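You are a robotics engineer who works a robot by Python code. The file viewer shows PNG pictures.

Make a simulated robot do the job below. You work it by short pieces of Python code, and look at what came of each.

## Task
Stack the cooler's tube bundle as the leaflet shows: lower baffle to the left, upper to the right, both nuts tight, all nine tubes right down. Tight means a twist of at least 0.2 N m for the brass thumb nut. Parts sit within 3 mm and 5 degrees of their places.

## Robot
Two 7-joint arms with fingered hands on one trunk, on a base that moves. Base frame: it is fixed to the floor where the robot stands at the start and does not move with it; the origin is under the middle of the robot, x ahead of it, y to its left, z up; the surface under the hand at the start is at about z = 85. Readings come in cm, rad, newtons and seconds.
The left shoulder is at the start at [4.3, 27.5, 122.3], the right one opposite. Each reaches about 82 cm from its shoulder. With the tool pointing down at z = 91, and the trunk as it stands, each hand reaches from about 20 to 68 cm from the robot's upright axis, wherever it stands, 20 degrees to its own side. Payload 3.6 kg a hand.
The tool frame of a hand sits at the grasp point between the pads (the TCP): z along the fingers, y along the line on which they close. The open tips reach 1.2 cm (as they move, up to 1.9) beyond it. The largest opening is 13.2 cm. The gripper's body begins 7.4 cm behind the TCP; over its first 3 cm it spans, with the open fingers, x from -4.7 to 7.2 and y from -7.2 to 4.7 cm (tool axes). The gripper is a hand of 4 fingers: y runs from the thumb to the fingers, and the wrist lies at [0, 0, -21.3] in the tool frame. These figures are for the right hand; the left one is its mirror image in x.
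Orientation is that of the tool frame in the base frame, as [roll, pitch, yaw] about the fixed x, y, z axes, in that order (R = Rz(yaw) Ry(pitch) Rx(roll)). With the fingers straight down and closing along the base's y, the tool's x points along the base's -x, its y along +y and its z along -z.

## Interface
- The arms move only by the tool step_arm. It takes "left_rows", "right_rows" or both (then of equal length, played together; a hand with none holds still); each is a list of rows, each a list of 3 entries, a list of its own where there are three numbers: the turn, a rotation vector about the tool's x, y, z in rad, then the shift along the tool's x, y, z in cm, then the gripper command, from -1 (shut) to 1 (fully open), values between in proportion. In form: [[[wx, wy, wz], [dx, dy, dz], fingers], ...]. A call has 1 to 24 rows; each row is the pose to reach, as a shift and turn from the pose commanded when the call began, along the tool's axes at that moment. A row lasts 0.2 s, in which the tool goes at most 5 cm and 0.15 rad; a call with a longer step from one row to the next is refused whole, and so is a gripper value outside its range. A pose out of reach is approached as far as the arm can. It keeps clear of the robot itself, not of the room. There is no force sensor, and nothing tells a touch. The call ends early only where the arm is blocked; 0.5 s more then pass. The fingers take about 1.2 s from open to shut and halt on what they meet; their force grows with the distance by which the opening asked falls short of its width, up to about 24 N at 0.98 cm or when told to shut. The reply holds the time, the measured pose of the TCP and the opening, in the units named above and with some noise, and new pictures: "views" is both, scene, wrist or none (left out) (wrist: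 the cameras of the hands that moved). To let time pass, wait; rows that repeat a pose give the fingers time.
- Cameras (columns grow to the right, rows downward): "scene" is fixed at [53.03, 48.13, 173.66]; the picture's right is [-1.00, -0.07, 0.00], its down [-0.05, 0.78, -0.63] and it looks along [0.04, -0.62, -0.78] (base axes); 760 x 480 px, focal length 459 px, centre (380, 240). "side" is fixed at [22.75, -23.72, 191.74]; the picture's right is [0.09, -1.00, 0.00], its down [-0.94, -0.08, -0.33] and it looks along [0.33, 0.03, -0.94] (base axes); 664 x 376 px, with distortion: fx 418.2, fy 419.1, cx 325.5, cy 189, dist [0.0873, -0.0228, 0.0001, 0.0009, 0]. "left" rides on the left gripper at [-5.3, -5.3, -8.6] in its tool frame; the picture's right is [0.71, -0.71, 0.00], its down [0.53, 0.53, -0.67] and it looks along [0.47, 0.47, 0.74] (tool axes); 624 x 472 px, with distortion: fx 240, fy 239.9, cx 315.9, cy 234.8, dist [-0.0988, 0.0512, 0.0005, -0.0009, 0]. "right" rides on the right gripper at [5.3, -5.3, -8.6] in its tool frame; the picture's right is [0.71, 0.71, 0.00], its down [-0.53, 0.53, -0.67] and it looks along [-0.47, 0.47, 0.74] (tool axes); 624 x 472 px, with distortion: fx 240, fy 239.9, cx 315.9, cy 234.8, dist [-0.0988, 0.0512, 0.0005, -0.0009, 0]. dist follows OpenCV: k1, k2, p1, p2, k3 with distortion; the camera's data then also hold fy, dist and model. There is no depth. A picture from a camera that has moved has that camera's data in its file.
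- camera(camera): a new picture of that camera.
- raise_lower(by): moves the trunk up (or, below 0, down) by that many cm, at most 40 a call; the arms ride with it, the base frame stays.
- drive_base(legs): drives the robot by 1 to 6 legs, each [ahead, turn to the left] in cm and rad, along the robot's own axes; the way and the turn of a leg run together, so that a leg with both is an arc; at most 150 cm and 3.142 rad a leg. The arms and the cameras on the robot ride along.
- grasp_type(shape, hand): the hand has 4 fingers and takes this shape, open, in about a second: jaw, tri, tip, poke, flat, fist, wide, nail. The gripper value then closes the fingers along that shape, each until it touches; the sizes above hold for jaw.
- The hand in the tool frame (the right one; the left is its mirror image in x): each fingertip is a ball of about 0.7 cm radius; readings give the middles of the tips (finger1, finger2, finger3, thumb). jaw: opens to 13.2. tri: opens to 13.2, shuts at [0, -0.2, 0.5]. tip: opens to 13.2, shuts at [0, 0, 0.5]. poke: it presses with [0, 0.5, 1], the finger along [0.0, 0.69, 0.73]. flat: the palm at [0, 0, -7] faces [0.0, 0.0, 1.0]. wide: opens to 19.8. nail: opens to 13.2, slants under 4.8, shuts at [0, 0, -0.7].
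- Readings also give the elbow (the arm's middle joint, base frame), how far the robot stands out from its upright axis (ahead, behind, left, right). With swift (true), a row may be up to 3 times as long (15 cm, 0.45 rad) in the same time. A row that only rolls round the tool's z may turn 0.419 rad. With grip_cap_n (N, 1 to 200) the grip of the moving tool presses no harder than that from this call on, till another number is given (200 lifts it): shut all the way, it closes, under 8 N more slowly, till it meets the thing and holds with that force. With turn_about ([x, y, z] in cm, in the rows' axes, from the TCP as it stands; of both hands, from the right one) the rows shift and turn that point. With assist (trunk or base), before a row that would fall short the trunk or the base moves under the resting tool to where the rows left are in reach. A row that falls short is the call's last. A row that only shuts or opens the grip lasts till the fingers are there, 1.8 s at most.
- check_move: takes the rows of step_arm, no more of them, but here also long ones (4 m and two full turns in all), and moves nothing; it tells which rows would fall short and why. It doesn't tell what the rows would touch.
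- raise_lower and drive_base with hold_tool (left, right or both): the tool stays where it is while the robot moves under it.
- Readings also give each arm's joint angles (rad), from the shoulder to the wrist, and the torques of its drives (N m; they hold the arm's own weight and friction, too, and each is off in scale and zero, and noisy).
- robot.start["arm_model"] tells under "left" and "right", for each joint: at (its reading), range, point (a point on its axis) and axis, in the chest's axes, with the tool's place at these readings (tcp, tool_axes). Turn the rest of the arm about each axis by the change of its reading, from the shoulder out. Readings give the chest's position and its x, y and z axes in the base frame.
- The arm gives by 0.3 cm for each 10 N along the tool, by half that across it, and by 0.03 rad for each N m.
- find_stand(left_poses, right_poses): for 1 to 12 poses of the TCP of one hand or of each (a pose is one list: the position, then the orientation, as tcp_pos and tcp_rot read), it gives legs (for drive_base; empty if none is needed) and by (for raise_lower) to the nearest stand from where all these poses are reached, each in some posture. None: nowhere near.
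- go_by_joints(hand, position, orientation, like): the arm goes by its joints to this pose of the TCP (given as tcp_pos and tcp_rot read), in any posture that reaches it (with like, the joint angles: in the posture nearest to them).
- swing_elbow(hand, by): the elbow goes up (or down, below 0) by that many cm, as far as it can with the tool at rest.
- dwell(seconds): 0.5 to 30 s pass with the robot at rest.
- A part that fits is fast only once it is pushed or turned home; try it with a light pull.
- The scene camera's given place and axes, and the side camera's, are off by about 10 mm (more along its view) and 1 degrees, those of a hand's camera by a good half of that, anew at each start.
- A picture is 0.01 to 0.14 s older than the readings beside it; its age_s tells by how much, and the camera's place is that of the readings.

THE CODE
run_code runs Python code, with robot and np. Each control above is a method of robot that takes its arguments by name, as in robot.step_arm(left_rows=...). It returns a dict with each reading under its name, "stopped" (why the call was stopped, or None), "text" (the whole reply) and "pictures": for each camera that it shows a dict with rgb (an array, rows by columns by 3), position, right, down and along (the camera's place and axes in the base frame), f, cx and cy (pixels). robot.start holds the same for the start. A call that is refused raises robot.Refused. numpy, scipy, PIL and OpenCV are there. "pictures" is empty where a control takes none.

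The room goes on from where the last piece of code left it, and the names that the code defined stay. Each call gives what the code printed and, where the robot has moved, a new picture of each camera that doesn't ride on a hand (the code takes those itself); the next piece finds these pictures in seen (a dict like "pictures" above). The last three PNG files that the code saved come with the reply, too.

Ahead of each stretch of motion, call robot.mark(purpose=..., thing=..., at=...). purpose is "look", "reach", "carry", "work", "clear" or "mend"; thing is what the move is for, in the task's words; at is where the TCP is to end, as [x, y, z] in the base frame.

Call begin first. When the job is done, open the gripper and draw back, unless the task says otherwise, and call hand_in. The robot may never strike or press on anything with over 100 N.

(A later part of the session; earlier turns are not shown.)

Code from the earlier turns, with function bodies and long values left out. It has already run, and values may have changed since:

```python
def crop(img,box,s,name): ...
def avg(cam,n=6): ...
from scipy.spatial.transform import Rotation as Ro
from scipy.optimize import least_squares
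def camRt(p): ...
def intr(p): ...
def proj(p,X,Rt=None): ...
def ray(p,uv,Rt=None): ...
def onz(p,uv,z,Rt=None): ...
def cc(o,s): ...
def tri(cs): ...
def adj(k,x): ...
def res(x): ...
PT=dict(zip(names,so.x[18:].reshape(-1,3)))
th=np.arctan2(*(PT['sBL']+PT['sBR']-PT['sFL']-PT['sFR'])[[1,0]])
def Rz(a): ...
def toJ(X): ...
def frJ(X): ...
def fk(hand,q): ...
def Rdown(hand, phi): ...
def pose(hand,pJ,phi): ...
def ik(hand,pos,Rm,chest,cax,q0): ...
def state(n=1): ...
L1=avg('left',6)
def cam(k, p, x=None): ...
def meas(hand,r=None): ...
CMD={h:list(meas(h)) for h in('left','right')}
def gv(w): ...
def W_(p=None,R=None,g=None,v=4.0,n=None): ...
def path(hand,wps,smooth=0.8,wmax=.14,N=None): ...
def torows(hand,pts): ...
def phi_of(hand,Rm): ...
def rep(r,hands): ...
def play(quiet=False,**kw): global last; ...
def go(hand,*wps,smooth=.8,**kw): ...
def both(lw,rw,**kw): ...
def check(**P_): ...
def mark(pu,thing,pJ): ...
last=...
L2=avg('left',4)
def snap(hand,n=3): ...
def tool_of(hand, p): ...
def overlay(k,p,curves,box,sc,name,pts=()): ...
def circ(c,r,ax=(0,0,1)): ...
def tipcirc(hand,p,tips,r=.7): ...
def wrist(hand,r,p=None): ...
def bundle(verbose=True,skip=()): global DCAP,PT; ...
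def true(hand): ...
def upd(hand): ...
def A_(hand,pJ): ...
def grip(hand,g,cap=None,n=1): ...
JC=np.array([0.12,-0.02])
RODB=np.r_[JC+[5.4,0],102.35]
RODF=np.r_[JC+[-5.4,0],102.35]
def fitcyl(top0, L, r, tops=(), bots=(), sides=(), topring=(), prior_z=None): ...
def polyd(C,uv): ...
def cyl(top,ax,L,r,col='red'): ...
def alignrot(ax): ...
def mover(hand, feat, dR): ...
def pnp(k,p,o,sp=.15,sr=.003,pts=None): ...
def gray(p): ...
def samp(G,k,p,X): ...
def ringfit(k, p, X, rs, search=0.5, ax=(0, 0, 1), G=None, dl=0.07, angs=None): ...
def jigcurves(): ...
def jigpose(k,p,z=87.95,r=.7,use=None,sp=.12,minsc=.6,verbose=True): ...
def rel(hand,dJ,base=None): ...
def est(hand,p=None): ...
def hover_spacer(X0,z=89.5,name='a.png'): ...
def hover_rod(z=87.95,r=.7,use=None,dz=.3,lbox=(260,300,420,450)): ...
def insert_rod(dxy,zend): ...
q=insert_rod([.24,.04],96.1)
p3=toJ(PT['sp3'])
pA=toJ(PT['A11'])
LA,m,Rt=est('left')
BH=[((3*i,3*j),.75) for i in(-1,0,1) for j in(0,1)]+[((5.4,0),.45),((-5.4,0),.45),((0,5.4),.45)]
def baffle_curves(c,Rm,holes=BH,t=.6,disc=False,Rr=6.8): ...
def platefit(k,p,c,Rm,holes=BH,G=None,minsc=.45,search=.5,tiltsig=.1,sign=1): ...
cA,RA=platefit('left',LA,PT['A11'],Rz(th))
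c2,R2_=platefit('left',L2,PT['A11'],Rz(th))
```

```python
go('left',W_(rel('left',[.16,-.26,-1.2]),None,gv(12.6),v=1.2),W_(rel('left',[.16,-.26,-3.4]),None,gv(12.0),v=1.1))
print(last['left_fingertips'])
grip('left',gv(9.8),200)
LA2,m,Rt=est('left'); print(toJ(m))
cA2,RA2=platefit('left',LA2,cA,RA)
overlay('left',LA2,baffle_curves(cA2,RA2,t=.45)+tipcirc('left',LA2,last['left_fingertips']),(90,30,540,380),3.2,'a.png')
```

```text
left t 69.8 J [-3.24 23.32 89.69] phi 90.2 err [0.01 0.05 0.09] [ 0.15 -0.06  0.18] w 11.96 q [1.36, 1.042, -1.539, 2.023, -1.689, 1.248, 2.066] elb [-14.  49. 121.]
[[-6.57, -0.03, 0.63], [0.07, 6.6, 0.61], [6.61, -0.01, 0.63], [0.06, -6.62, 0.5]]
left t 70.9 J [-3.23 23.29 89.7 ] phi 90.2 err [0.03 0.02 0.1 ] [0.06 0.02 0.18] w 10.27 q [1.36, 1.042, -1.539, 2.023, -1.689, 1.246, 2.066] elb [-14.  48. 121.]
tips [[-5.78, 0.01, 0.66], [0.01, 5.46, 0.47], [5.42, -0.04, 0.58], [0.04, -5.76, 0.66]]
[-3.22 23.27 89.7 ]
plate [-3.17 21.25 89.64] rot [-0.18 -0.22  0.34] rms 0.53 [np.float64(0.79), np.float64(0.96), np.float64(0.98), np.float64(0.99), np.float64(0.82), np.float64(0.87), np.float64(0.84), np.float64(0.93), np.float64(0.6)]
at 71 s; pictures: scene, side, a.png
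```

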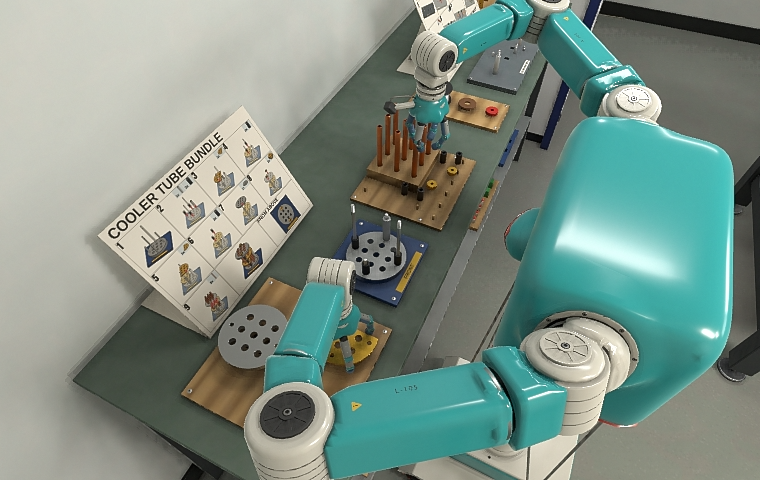

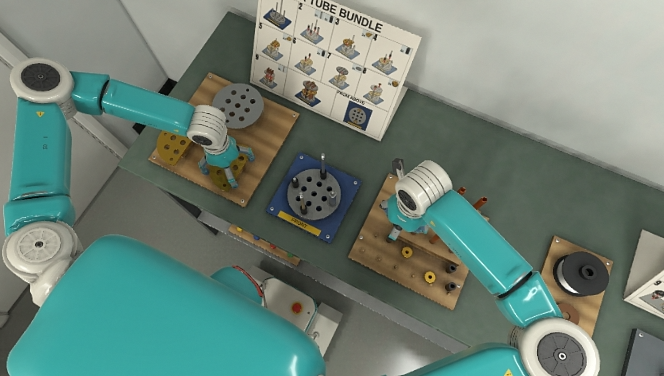

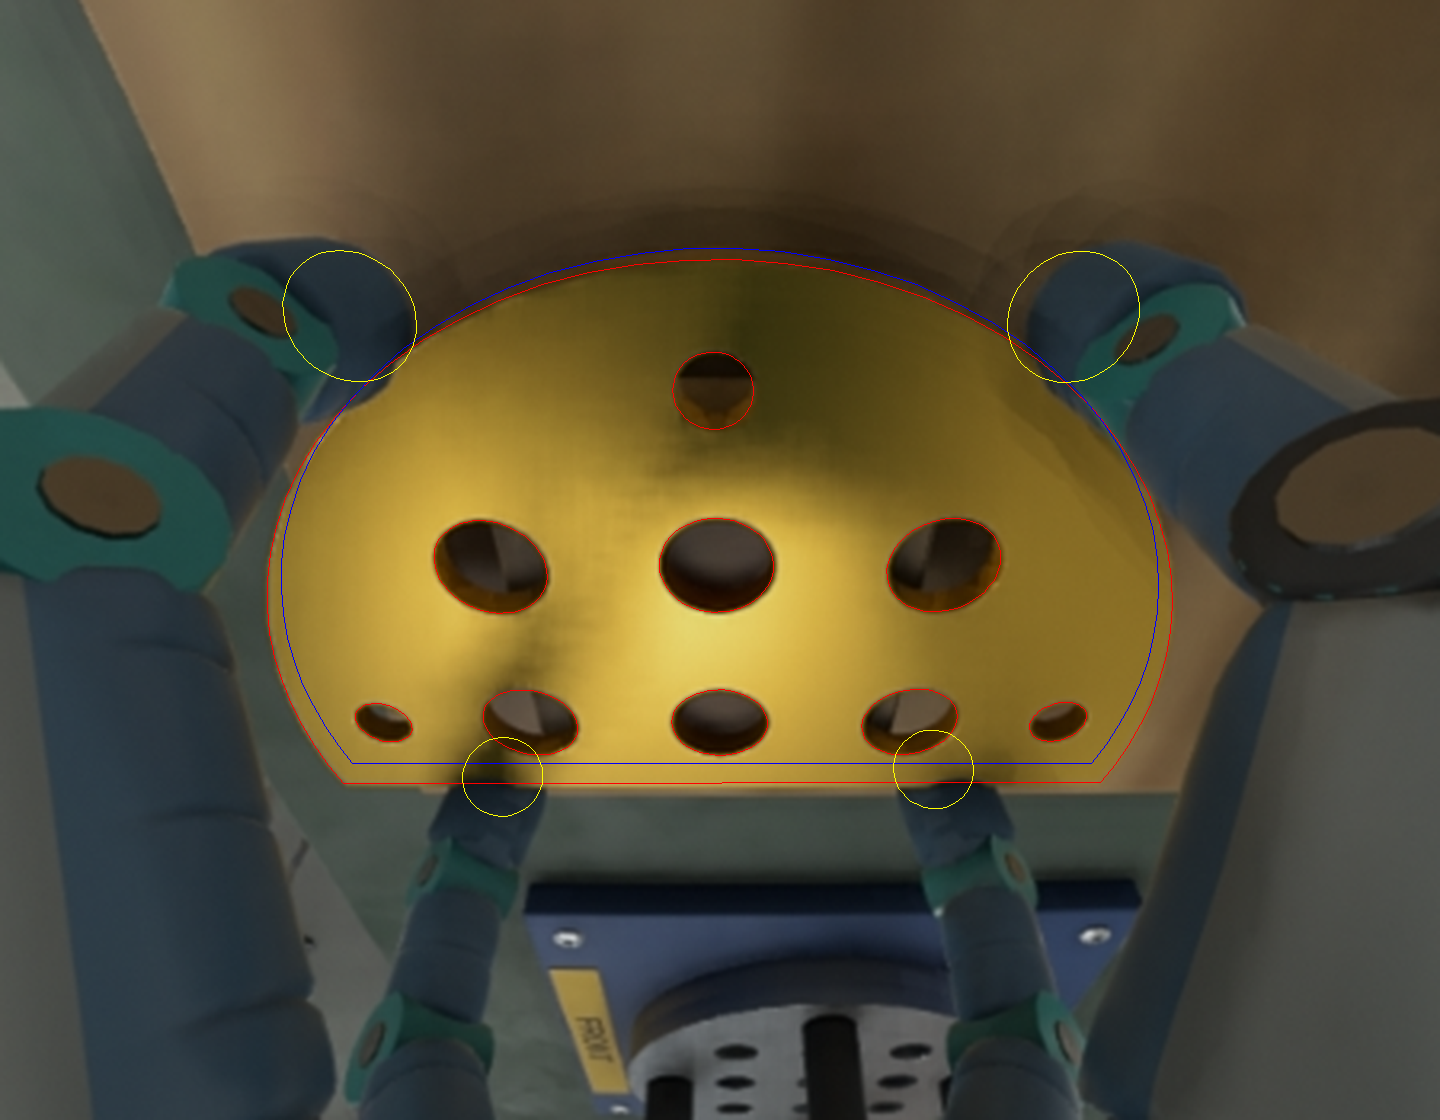

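```python
grip('left',gv(9.35))
mark('carry','lower baffle',[JC[0],JC[1]+2.0,91.8])
go('left',W_(rel('left',[0,0,2.0]),v=.8))
LA3,m,Rt=est('left'); print(toJ(m),last['left_fingertips'])
cA3,RA3=platefit('left',LA3,cA2+[0,0,2.0],RA2); print(Rt.T@(cA3-m))
overlay('left',LA3,baffle_curves(cA3,RA3,t=.45),(90,30,540,380),3.2,'a.png')
```

```text
left t 71.6 J [-3.24 23.28 89.72] phi 90.1 err [0.02 0.02 0.12] [-0.02  0.02  0.13] w 9.78 q [1.36, 1.042, -1.539, 2.025, -1.689, 1.246, 2.066] elb [-14.  49. 121.]
tips [[-5.81, 0.04, 0.62], [0.01, 5.37, 0.62], [5.25, 0.0, 0.65], [0.04, -5.76, 0.66]]
left t 73.1 J [-3.33 23.17 91.69] phi 90.2 err [-0.08 -0.1   0.09] [ 0.02 -0.1   0.24] w 9.86 q [1.391, 1.063, -1.513, 2.046, -1.646, 1.278, 2.066] elb [-14.  49. 122.]
[-3.32 23.2  91.71] [[-5.81, 0.04, 0.62], [0.01, 5.37, 0.62], [5.25, 0.0, 0.65], [0.04, -5.76, 0.66]]
plate [-3.28 21.29 91.58] rot [ 0.29 -0.12  0.3 ] rms 0.16 [np.float64(0.69), np.float64(0.89), np.float64(0.88), np.float64(0.94), np.float64(0.71), np.float64(0.67), np.float64(0.78), np.float64(0.95), np.float64(0.43)]
[1.38 1.32 0.12]
at 73 s; pictures: scene, side, a.png
```

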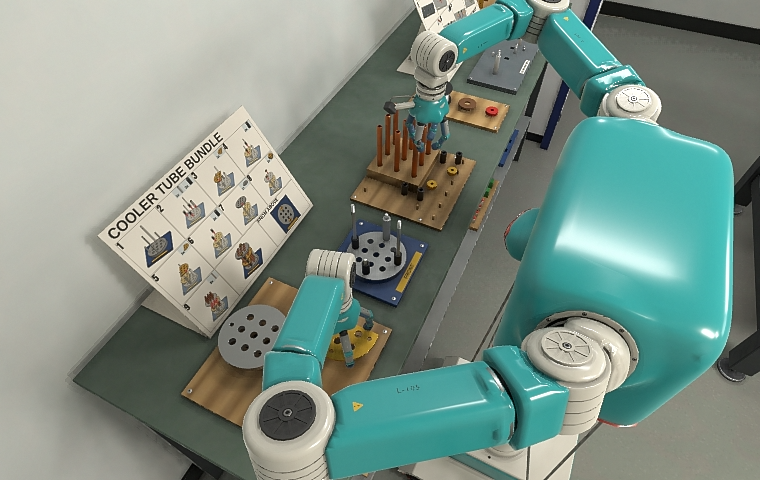

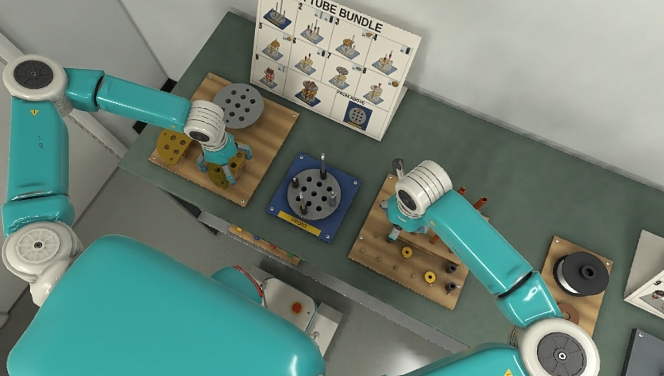

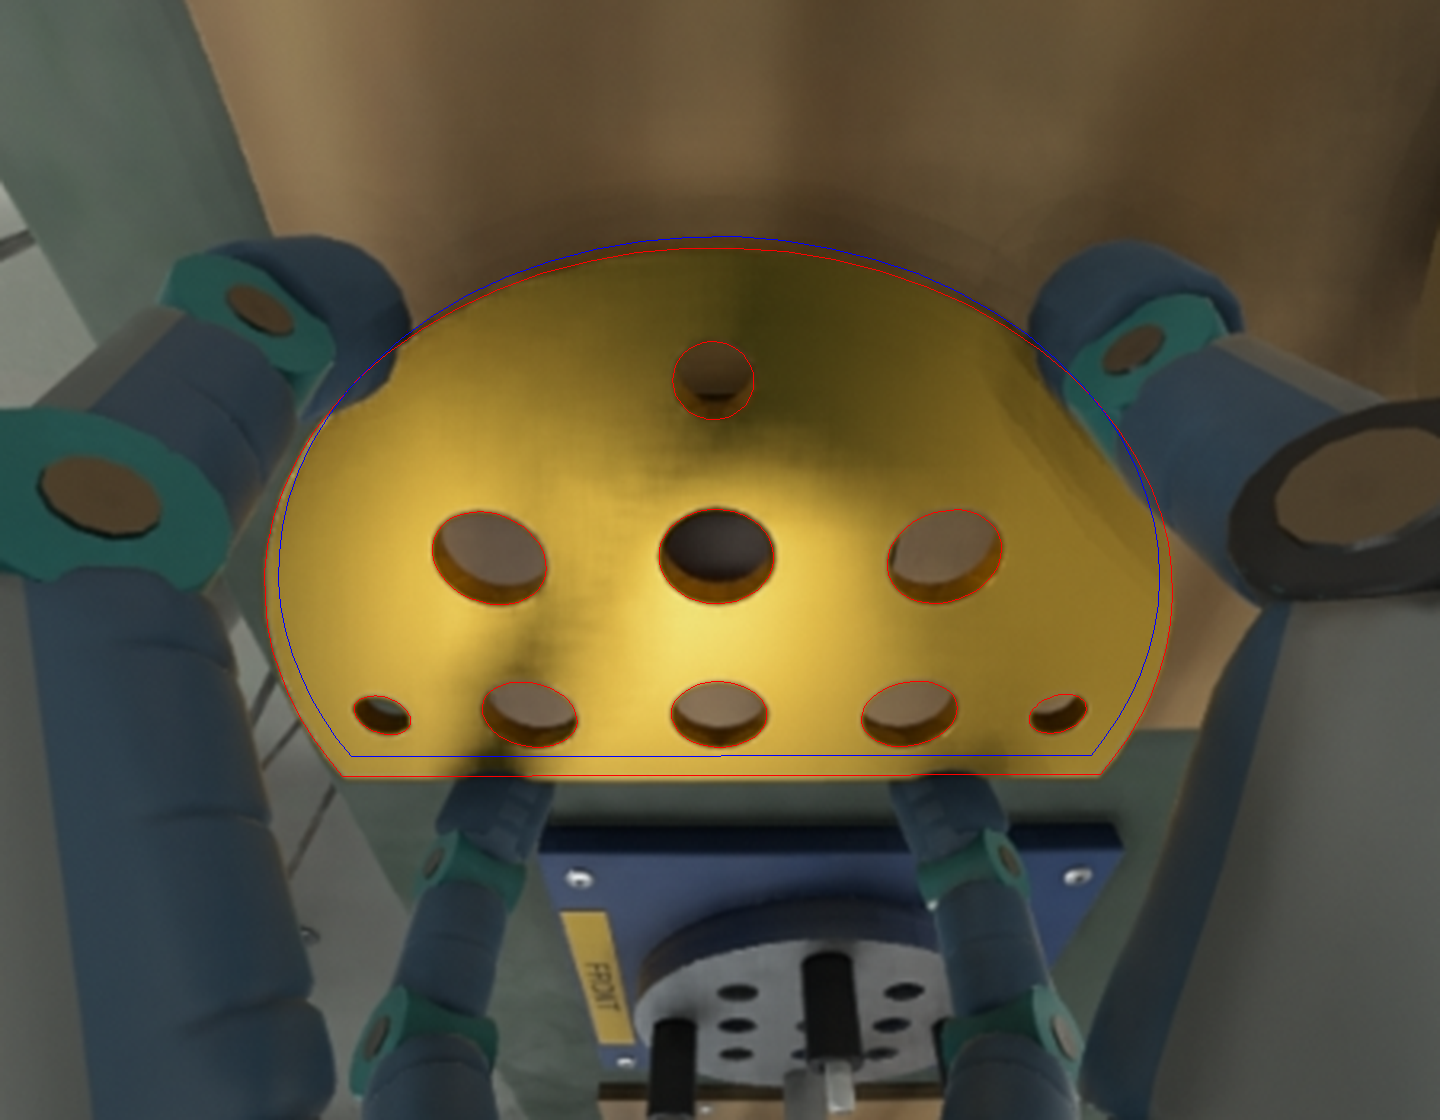

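```python
inh=(Rt.T@(cA3-m),Rt.T@RA3)
Rn=Rz(th)@inh[1].T
def hp(cJ): return frJ(cJ)-Rn@inh[0]
go('left',W_(rel('left',[0,-.5,7]),v=3),W_(hp([-1.5,13,105.5]),v=3.5),W_(hp([JC[0],JC[1]+2,105.3]),Rn,v=3),W_(hp([JC[0],JC[1],104.8]),v=1.5),W_(hp([JC[0],JC[1],103.8]),v=1))
LA4,m,Rt=est('left'); print(toJ(m),last['left_fingertips'])
c4,R4_=platefit('left',LA4,m+Rt@inh[0],Rt@inh[1]); print(Rt.T@(c4-m))
SCR=[(circ(PT[n],.5),'yellow') for n in('sFL','sBL','sFR','sBR','pFR','pBR','wFL','wBL')]
overlay('left',LA4,baffle_curves(c4,R4_,t=.5)+jigcurves()+SCR,(130,0,500,400),3.6,'a.png')
```

```text
left t 76.4 J [  0.06   1.82 104.08] phi 90.1 err [-0.03 -0.08  0.17] [ 0.05 -0.13  0.24] w 9.86 q [1.759, 0.492, -1.391, 1.541, -1.353, 1.484, 2.185] elb [ -8.  30. 127.]
[  0.06   1.87 104.03] [[-5.89, 0.0, 0.66], [0.01, 5.37, 0.62], [5.33, -0.04, 0.58], [0.04, -5.76, 0.66]]
plate [  0.13  -0.08 103.92] rot [-0.19 -0.06  0.35] rms 0.18 [np.float64(0.86), np.float64(0.97), np.float64(0.93), np.float64(0.97), np.float64(0.75), np.float64(0.93), np.float64(0.9), np.float64(0.96), np.float64(0.5)]
[1.42 1.33 0.12]
at 76 s; pictures: scene, side, a.png
```

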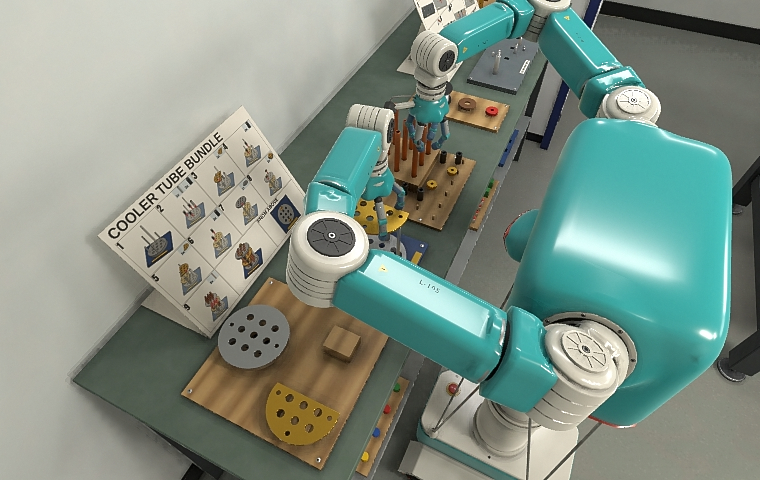

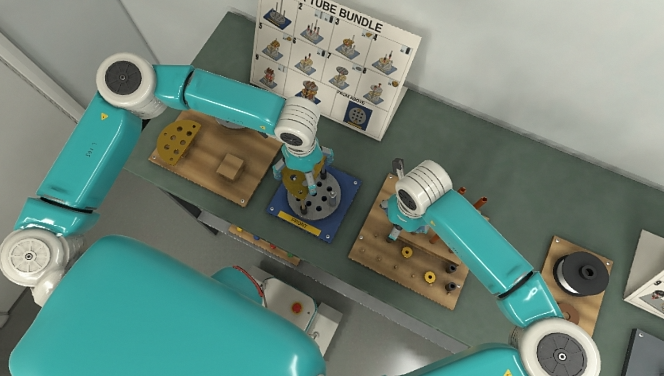

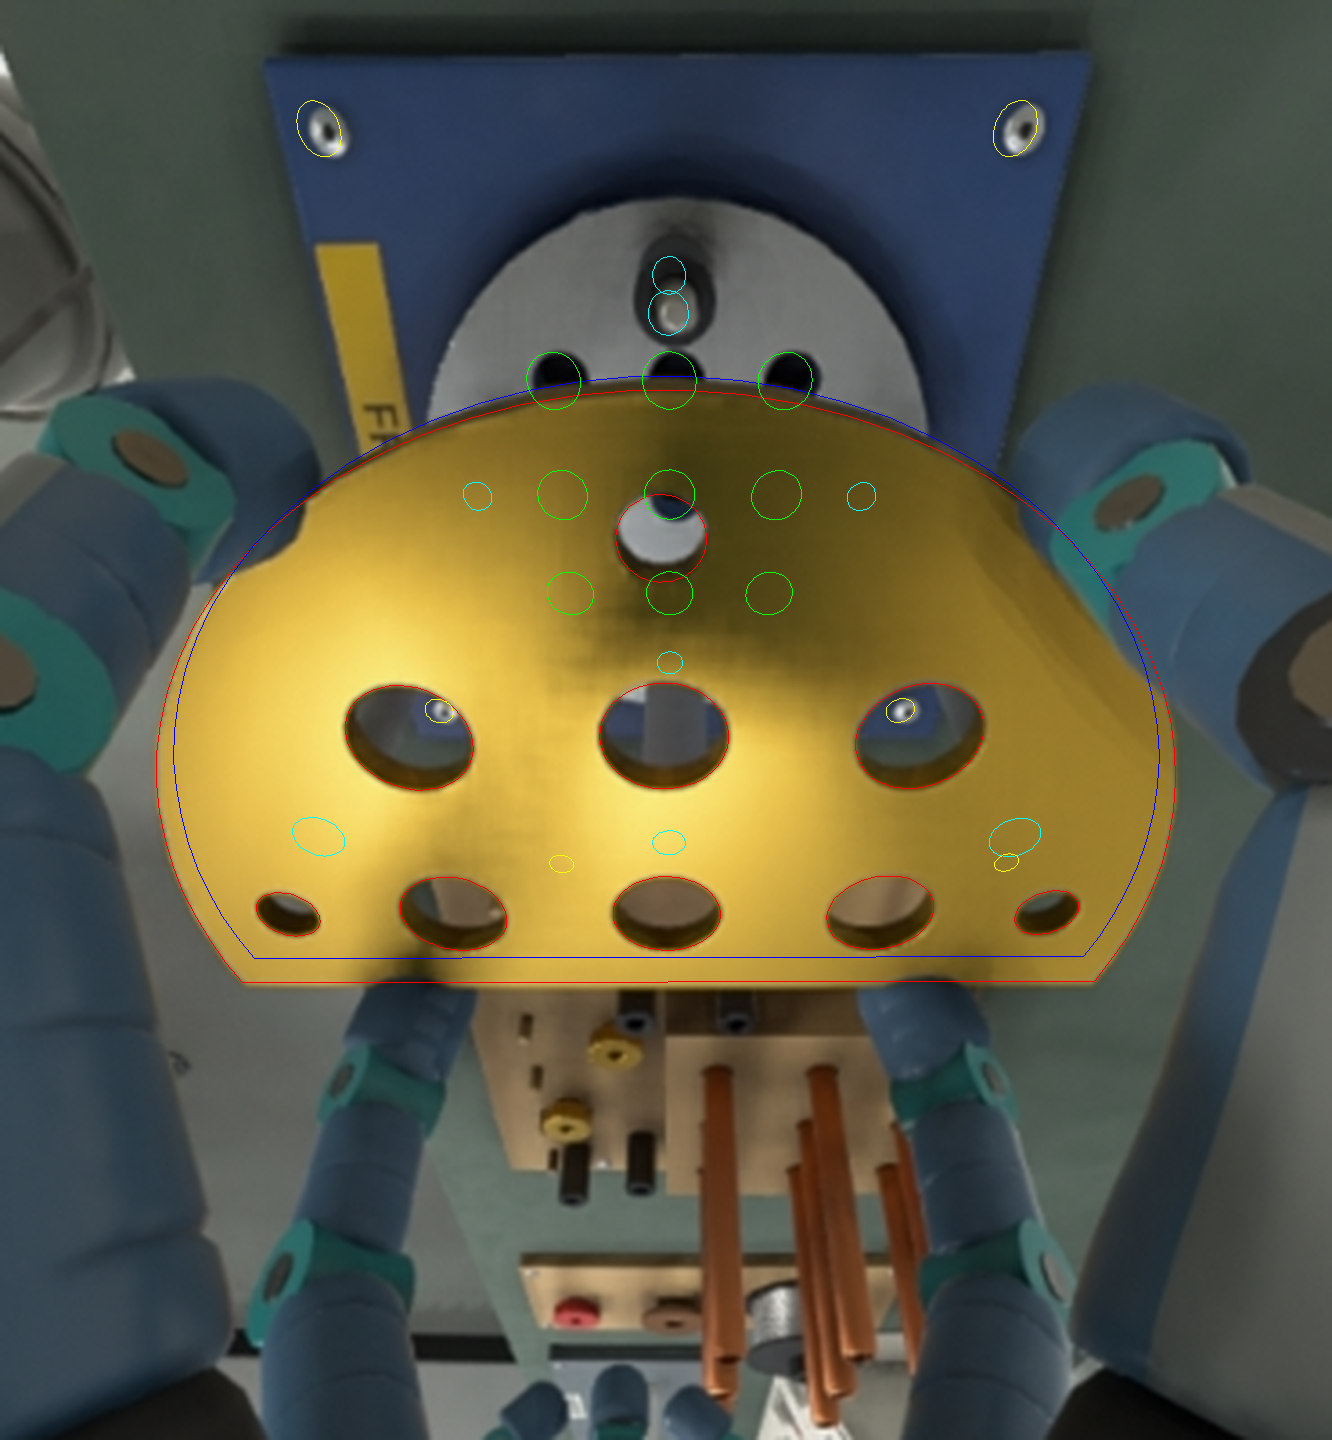

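```python
la=cc((130,0),3.6)
oL4=dict(sFL=la(327,131),sBL=la(1023,129),sFR=la(443,711),sBR=la(903,710),pinL=la(674,314),nut1=la(616,1055),nut2=la(566,1128),sp3=la(636,1022),sp7=la(573,1199),sp6=la(641,1190),t00=la(727,1358),t10=la(860,1355))
LA4c=pnp('left',LA4,oL4,sp=.15,sr=.004)
tp,Rt=tool_of('left',LA4c); print(toJ(tp))
c4,R4_=platefit('left',LA4c,tp+Rt@inh[0],Rt@inh[1])
print('rod holes',toJ(c4+R4_@[5.4,0,-.5]),toJ(c4+R4_@[-5.4,0,-.5]),'rods',RODB,RODF)
for n in oL4: print(n,(proj(LA4c,PT[n],cam('left',LA4c))[0]-oL4[n]).round(1),end='; ')
S8=avg('scene',6); D8=avg('side',6)
overlay('side',D8,baffle_curves(c4,R4_,t=.5)+jigcurves(),(270,140,360,230),12,'a.png')
overlay('scene',S8,baffle_curves(c4,R4_,t=.5)+jigcurves(),(340,180,430,270),12,'b.png')
```

```text
pnp shift [-0.1  -0.    0.03] rot [ 0.01  0.15 -0.09] rms 0.2835
[ -0.07   1.86 104.06]
plate [ -0.01  -0.08 103.94] rot [-0.18  0.09  0.26] rms 0.18 [np.float64(0.86), np.float64(0.97), np.float64(0.93), np.float64(0.97), np.float64(0.75), np.float64(0.93), np.float64(0.9), np.float64(0.96), np.float64(0.5)]
rod holes [  5.39  -0.06 103.43] [ -5.41  -0.11 103.45] rods [  5.52  -0.02 102.35] [ -5.28  -0.02 102.35]
sFL [-0.  -0.2]; sBL [-0.2 -0.1]; sFR [ 0.5 -0.1]; sBR [0.7 0.1]; pinL [0.  0.3]; nut1 [-0.2 -0.1]; nut2 [0.3 0.2]; sp3 [-0.3  0.5]; sp7 [-0.   0.3]; sp6 [-0.2 -0.1]; t00 [ 0.1 -0.6]; t10 [-0.  0.];
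at 76 s; pictures: a.png, b.png
```

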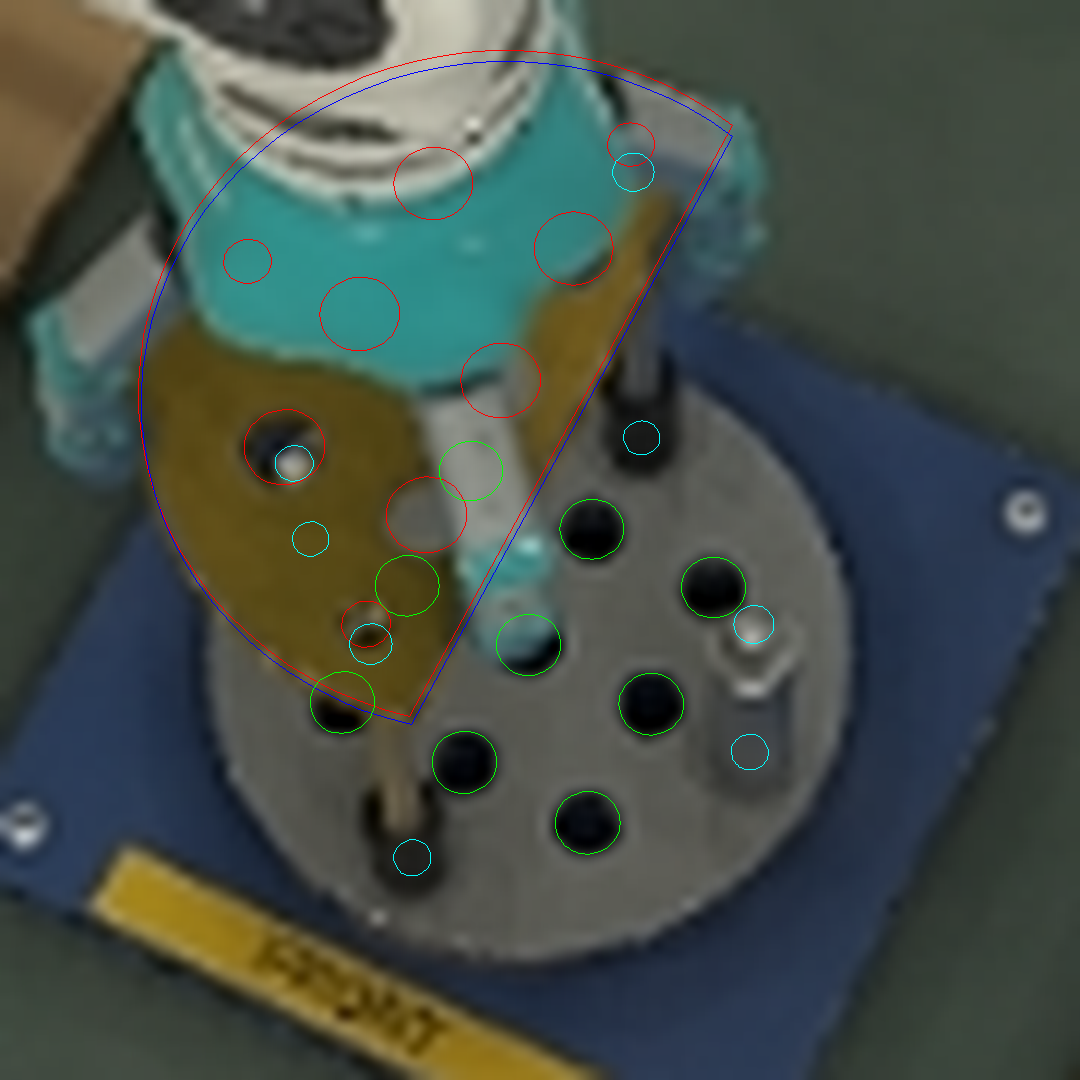

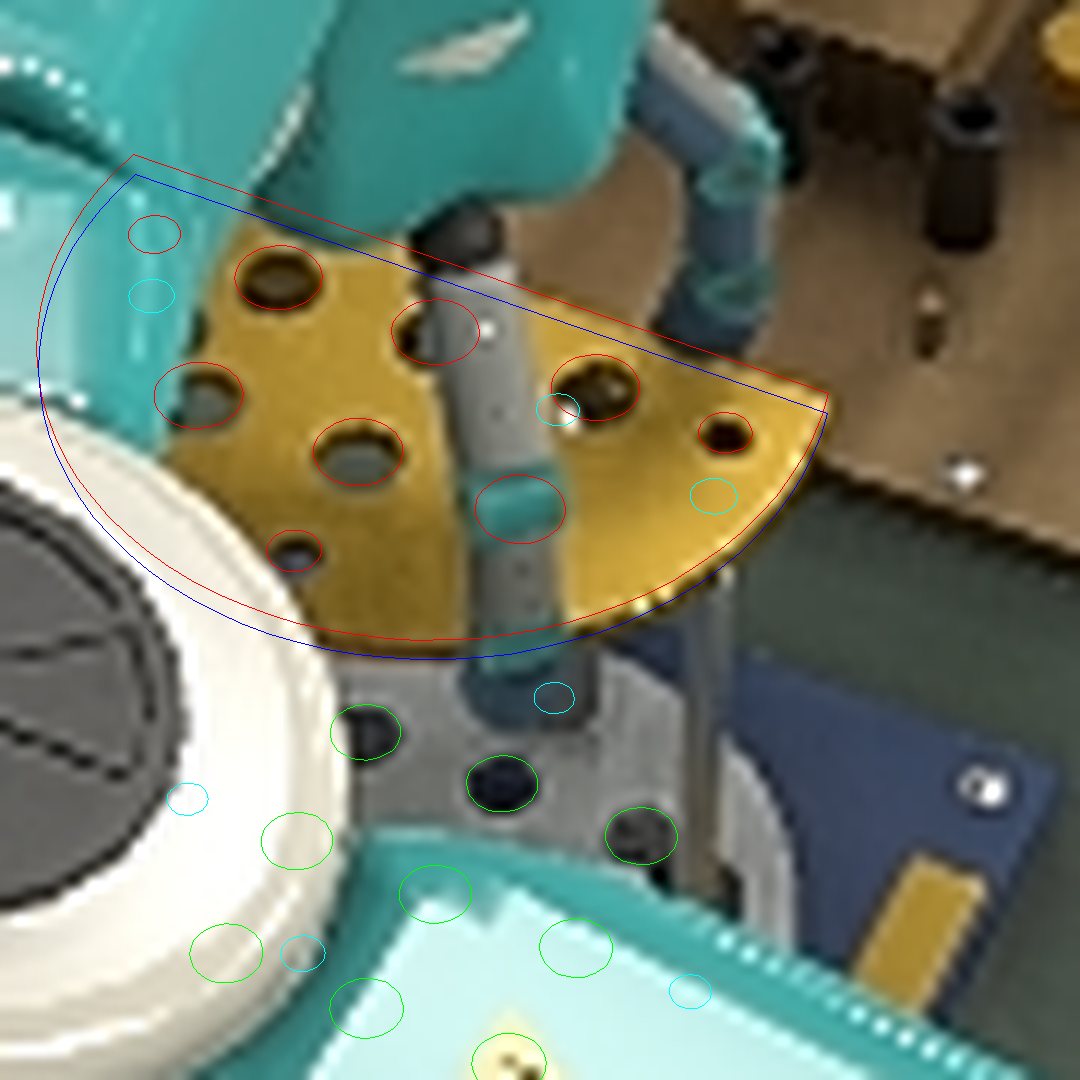

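```python
f_,Rn=mover('left',c4+(true('left')[0]-tp),Rz(np.radians(-.26)))
go('left',W_(f_([JC[0]-.01,JC[1]-.02,103.4]),Rn,n=2),W_(f_([JC[0]-.01,JC[1]-.02,102.3]),v=.35))
def look_plate(inh,holes=BH,box=(130,0,500,400),G=None,disc=False,t=.5,Rr=6.8):
    q,m,Rt=est('left'); print('hand',toJ(m),last['left_fingertips'],last['left_joint torques'])
    c,Rm=platefit('left',q,m+Rt@inh[0],Rt@inh[1],holes=holes,G=G(q) if G else None); print('in hand',Rt.T@(c-m),np.degrees(Ro.from_matrix((Rt@inh[1]).T@Rm).as_rotvec()))
    overlay('left',q,baffle_curves(c,Rm,holes=holes,t=t,disc=disc,Rr=Rr)+SCR,box,3.6,'a.png'); return q,c,Rm
q,c,Rm=look_plate(inh)
```

```text
left t 78.3 J [  0.09   1.94 102.81] phi 89.6 err [-0.02  0.03  0.58] [-0.52 -0.28  0.04] w 9.83 q [1.737, 0.492, -1.403, 1.553, -1.375, 1.459, 2.18] elb [ -8.  30. 126.]
hand [  0.05   1.9  102.64] [[-5.89, 0.0, 0.66], [0.06, 5.36, 0.52], [5.33, -0.04, 0.58], [-0.06, -5.83, 0.45]] [12.06, 3.76, 5.21, 0.25, 0.01, -0.04, 0.05]
plate [  0.1   -0.05 102.72] rot [-1.63 -0.12 -0.34] rms 0.15 [np.float64(0.86), np.float64(0.98), np.float64(0.94), np.float64(0.95), np.float64(0.78), np.float64(0.93), np.float64(0.91), np.float64(0.97), np.float64(0.56)]
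in hand [ 1.42  1.33 -0.05] [-1.24  0.21 -0.07]
at 78 s; pictures: scene, side, a.png
```

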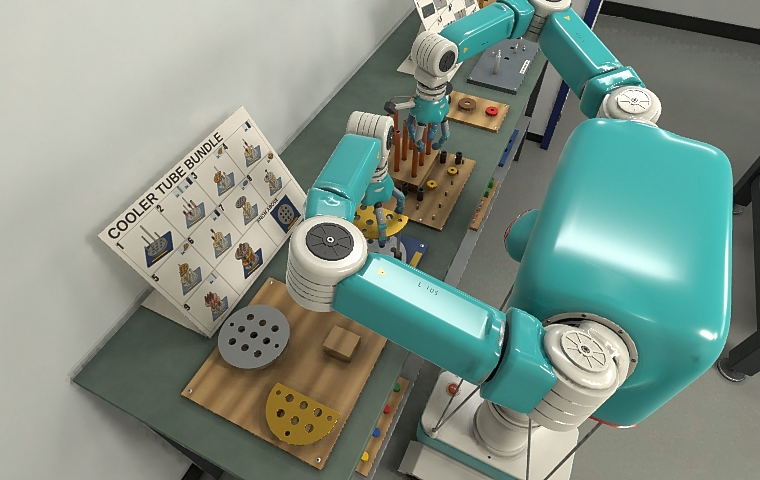

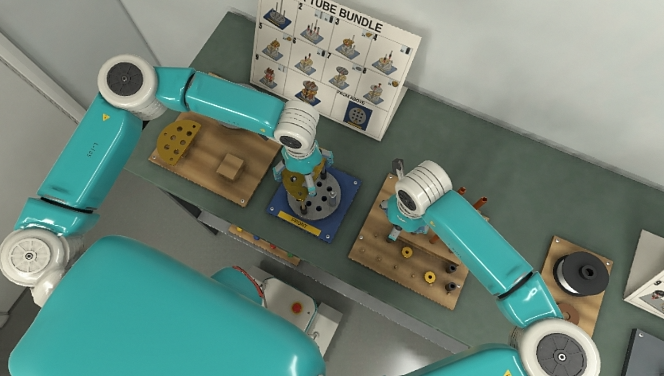

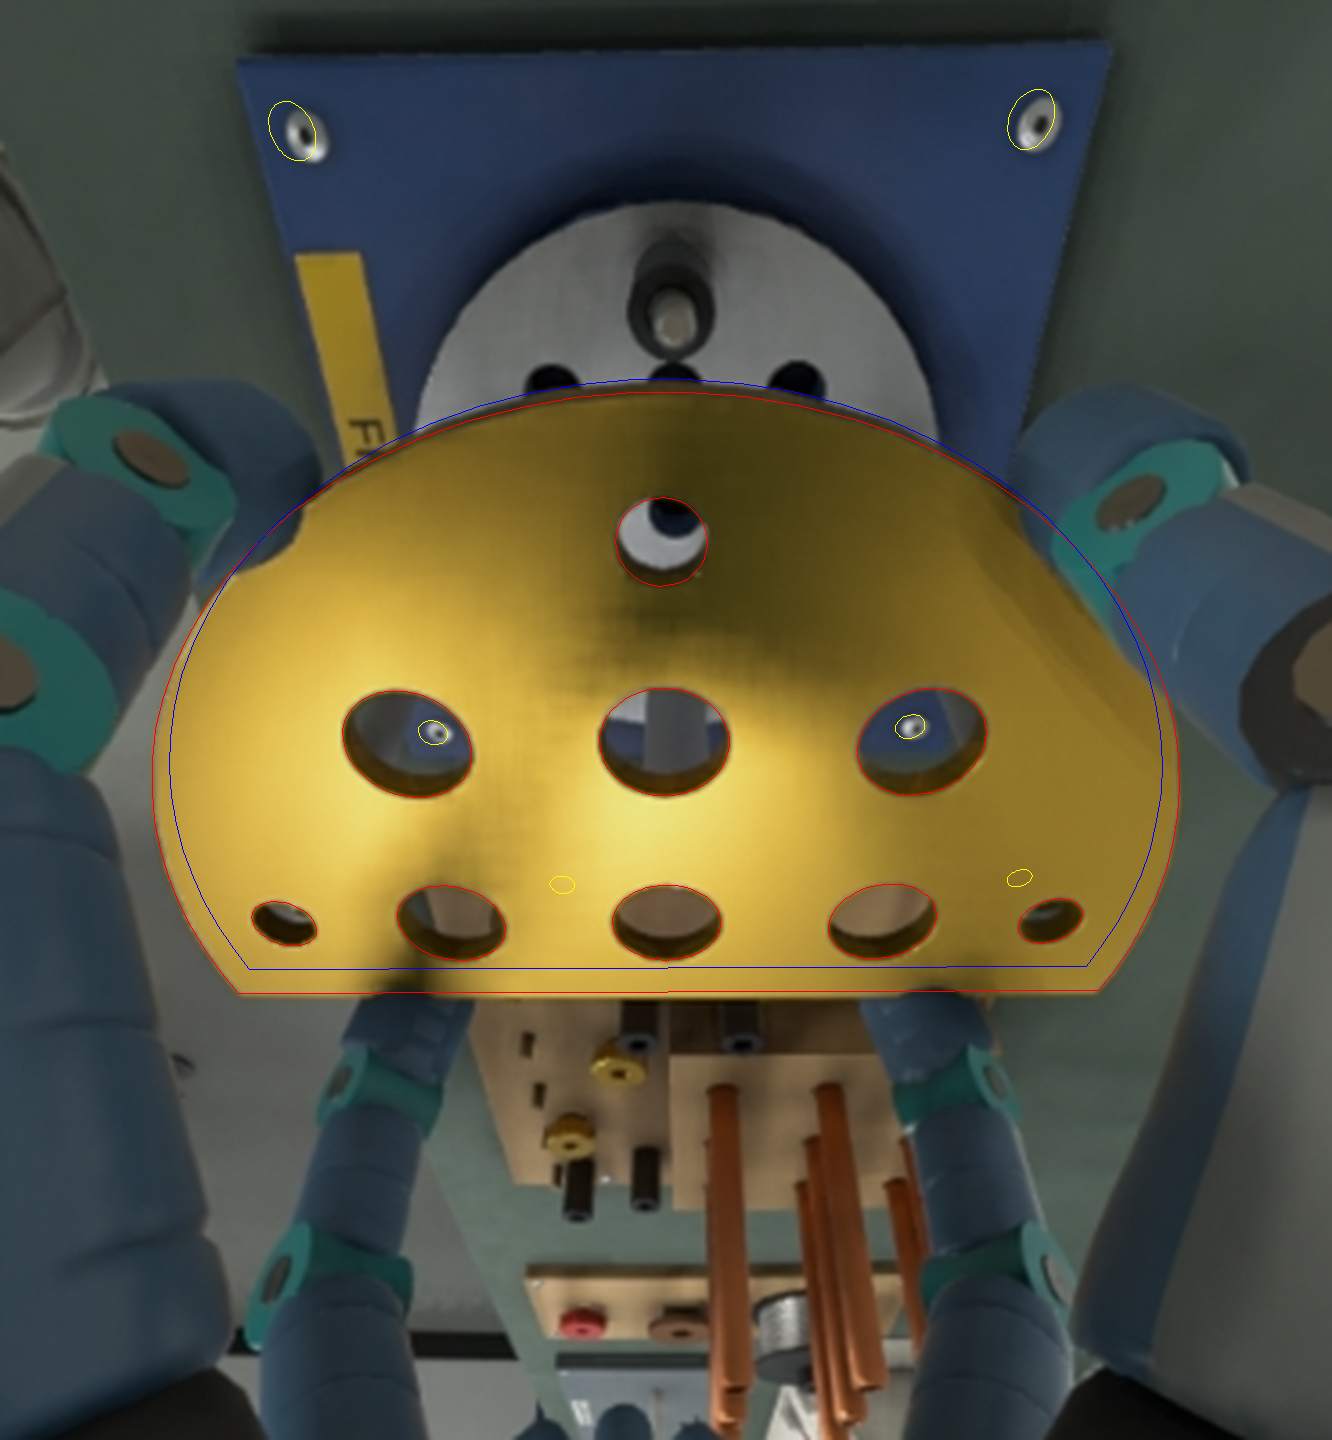

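```python
oL5=dict(sFL=la(305,135),sBL=la(1039,125),sFR=la(438,734),sBR=la(913,727),pinL=la(673,325),nut1=la(619,1073),nut2=la(571,1145),sp3=la(639,1044),sp7=la(578,1215),sp6=la(646,1205),t00=la(735,1390),t10=la(869,1386))
qc=pnp('left',q,oL5,sp=.2,sr=.006)
tp,Rt=tool_of('left',qc); print(toJ(tp),toJ(CMD['left'][0]))
c5,R5_=platefit('left',qc,tp+Rt@inh[0],Rt@inh[1])
print('rod holes',toJ(c5+R5_@[5.4,0,-.5]),toJ(c5+R5_@[-5.4,0,-.5]),'rods',RODB,RODF)
cv=baffle_curves(c5,R5_,t=.5)+[(circ(frJ(x),.28),'cyan') for x in(RODB,RODF)]
overlay('left',qc,cv,(190,235,240,275),20,'a.png'); overlay('left',qc,cv,(395,235,445,275),20,'b.png')
S9=avg('scene',8)
overlay('scene',S9,cv,(350,195,420,245),16,'c.png')
```

```text
pnp shift [-0.11  0.08  0.1 ] rot [-0.04  0.25  0.09] rms 0.42
[ -0.08   1.97 102.75] [  0.11   1.91 102.23]
plate [ -0.03   0.02 102.82] rot [-1.67  0.14 -0.25] rms 0.15 [np.float64(0.86), np.float64(0.98), np.float64(0.94), np.float64(0.95), np.float64(0.78), np.float64(0.93), np.float64(0.91), np.float64(0.97), np.float64(0.56)]
rod holes [  5.37  -0.01 102.31] [ -5.43   0.03 102.34] rods [  5.52  -0.02 102.35] [ -5.28  -0.02 102.35]
at 78 s; pictures: a.png, b.png, c.png
```

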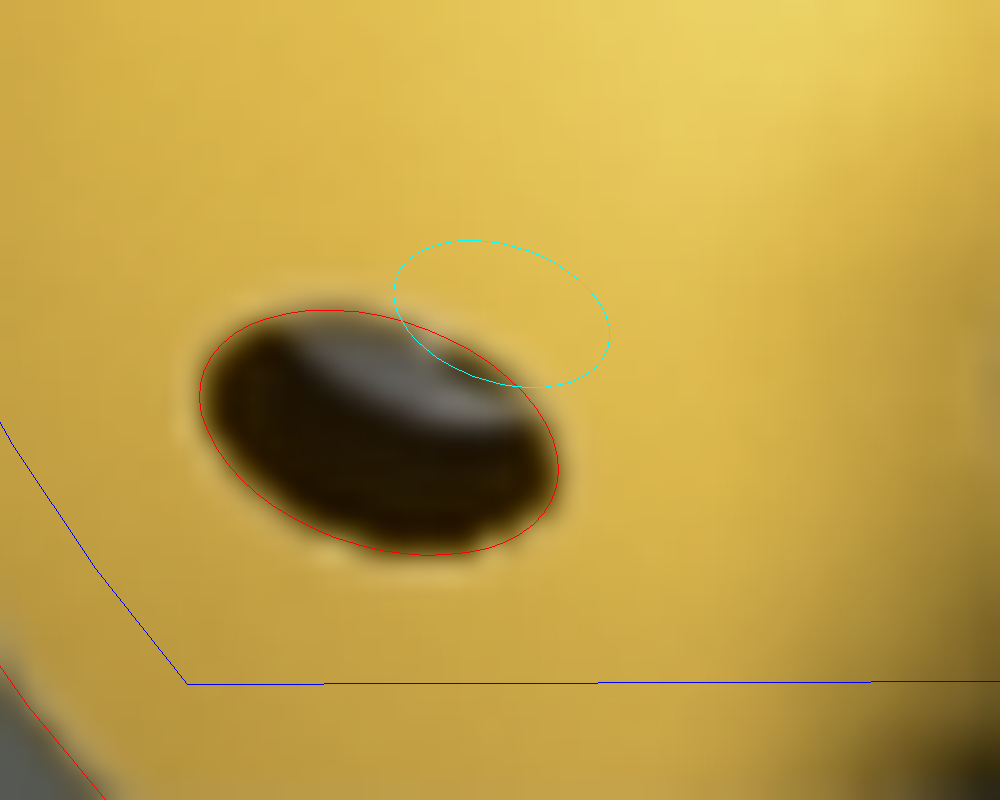

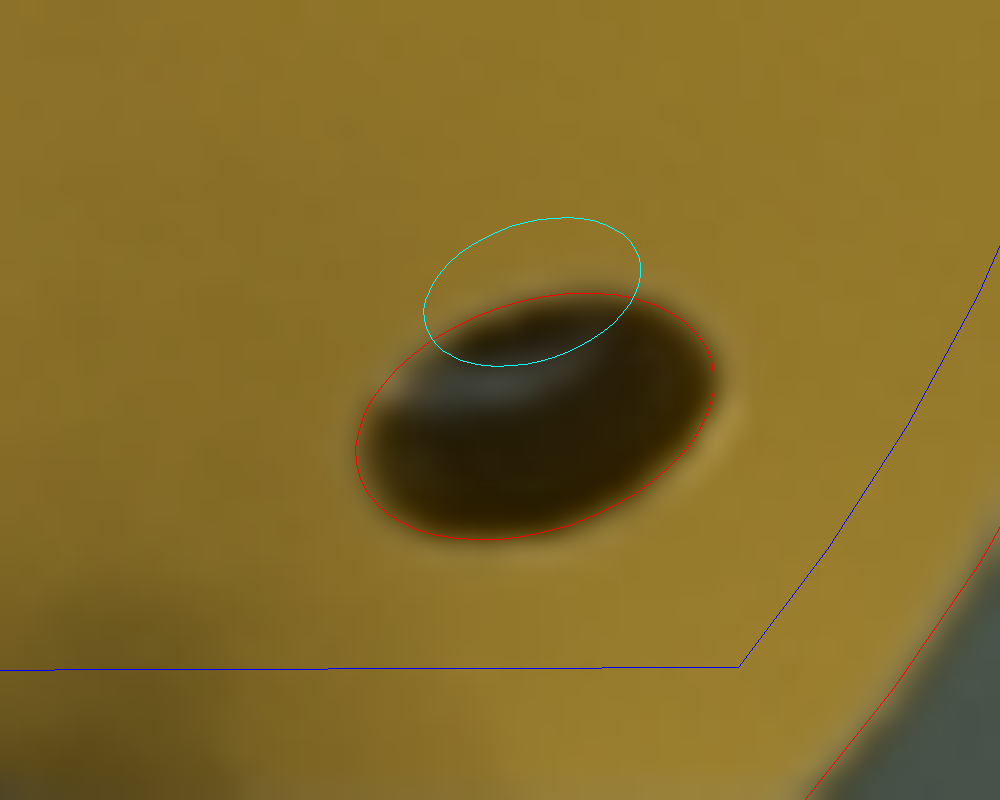

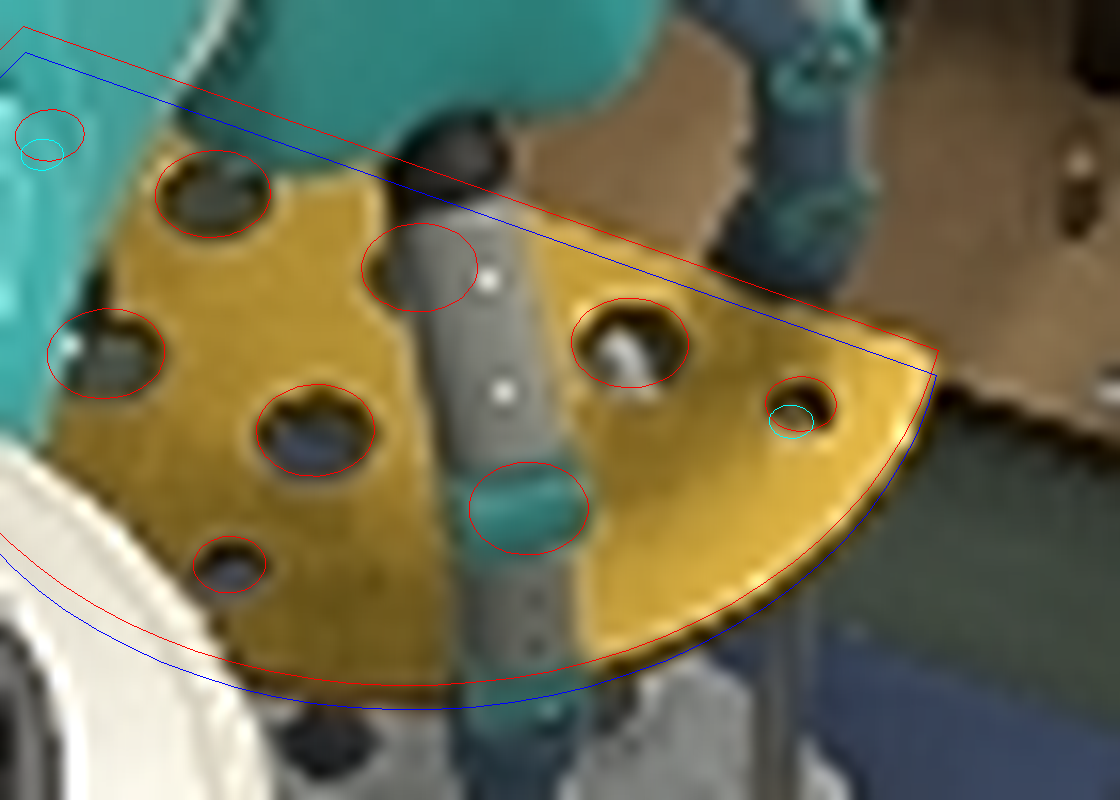

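```python
def screwfit(k,p,n,search=.5):
    X,s_=ringfit(k,p,PT[n],[(.52,-1),(.17,1)],search=search,dl=.09); return proj(p,X,cam(k,p))[0],s_
def leftpose(q,extra={}):
    o=dict(extra)
    for n in('sFL','sBL','sFR','sBR'):
        uv,s_=screwfit('left',q,n); print(n,round(s_,2),end=' ')
        if s_>.55: o[n]=uv
    return pnp('left',q,o,sp=.15,sr=.002)
for qq in (LA4,q):
    qq_=leftpose(qq); tp,Rt=tool_of('left',qq_); c_,R_=platefit('left',qq_,tp+Rt@inh[0],Rt@inh[1])
mark('mend','lower baffle',[JC[0],JC[1]+2.0,102.9])
go('left',W_(rel('left',[0,0,.5]),n=1),W_(rel('left',[.15,0,.65]),Rz(np.radians(.2))@CMD['left'][1],n=1))
q,m,Rt=est('left'); qc=leftpose(q); tp,Rt=tool_of('left',qc); print(toJ(tp),toJ(CMD['left'][0]))
c5,R5_=platefit('left',qc,tp+Rt@inh[0],Rt@inh[1])
print('rod holes',toJ(c5+R5_@[5.4,0,-.5]),toJ(c5+R5_@[-5.4,0,-.5]),'rods',RODB,RODF)
overlay('left',qc,baffle_curves(c5,R5_,t=.5)+SCR+[(circ(frJ(x),.28),'cyan') for x in(RODB,RODF)],(170,0,470,290),4.6,'a.png')
```

```text
sFL 1.65 sBL 1.72 sFR 0.89 sBR 1.33 pnp shift [-0.2   0.03 -0.04] rot [ 0.04  0.05 -0.07] rms 0.16449999999999998
plate [ -0.09  -0.04 103.88] rot [-0.15 -0.01  0.28] rms 0.18 [np.float64(0.86), np.float64(0.97), np.float64(0.93), np.float64(0.97), np.float64(0.75), np.float64(0.93), np.float64(0.9), np.float64(0.96), np.float64(0.5)]
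sFL 1.61 sBL 1.71 sFR 1.3 sBR 1.26 pnp shift [-0.22  0.09  0.07] rot [0.03 0.05 0.02] rms 0.1295
plate [ -0.12   0.04 102.78] rot [-1.62 -0.06 -0.32] rms 0.15 [np.float64(0.86), np.float64(0.98), np.float64(0.94), np.float64(0.95), np.float64(0.78), np.float64(0.93), np.float64(0.91), np.float64(0.97), np.float64(0.56)]
left t 79.7 J [  0.24   1.93 102.92] phi 89.7 err [-0.02  0.02  0.04] [-0.15 -0.   -0.1 ] w 9.88 q [1.74, 0.489, -1.403, 1.543, -1.37, 1.468, 2.175] elb [ -8.  30. 126.]
sFL 1.62 sBL 1.74 sFR 1.15 sBR 1.25 pnp shift [-0.24  0.12 -0.07] rot [0.05 0.06 0.01] rms 0.1435
[ -0.     2.05 102.84] [  0.26   1.91 102.88]
plate [  0.04   0.09 102.76] rot [-0.37  0.08 -0.29] rms 0.14 [np.float64(0.85), np.float64(0.98), np.float64(0.93), np.float64(0.95), np.float64(0.78), np.float64(0.92), np.float64(0.91), np.float64(0.97), np.float64(0.58)]
rod holes [  5.44   0.05 102.26] [ -5.36   0.11 102.27] rods [  5.52  -0.02 102.35] [ -5.28  -0.02 102.35]
at 80 s; pictures: scene, side, a.png
```

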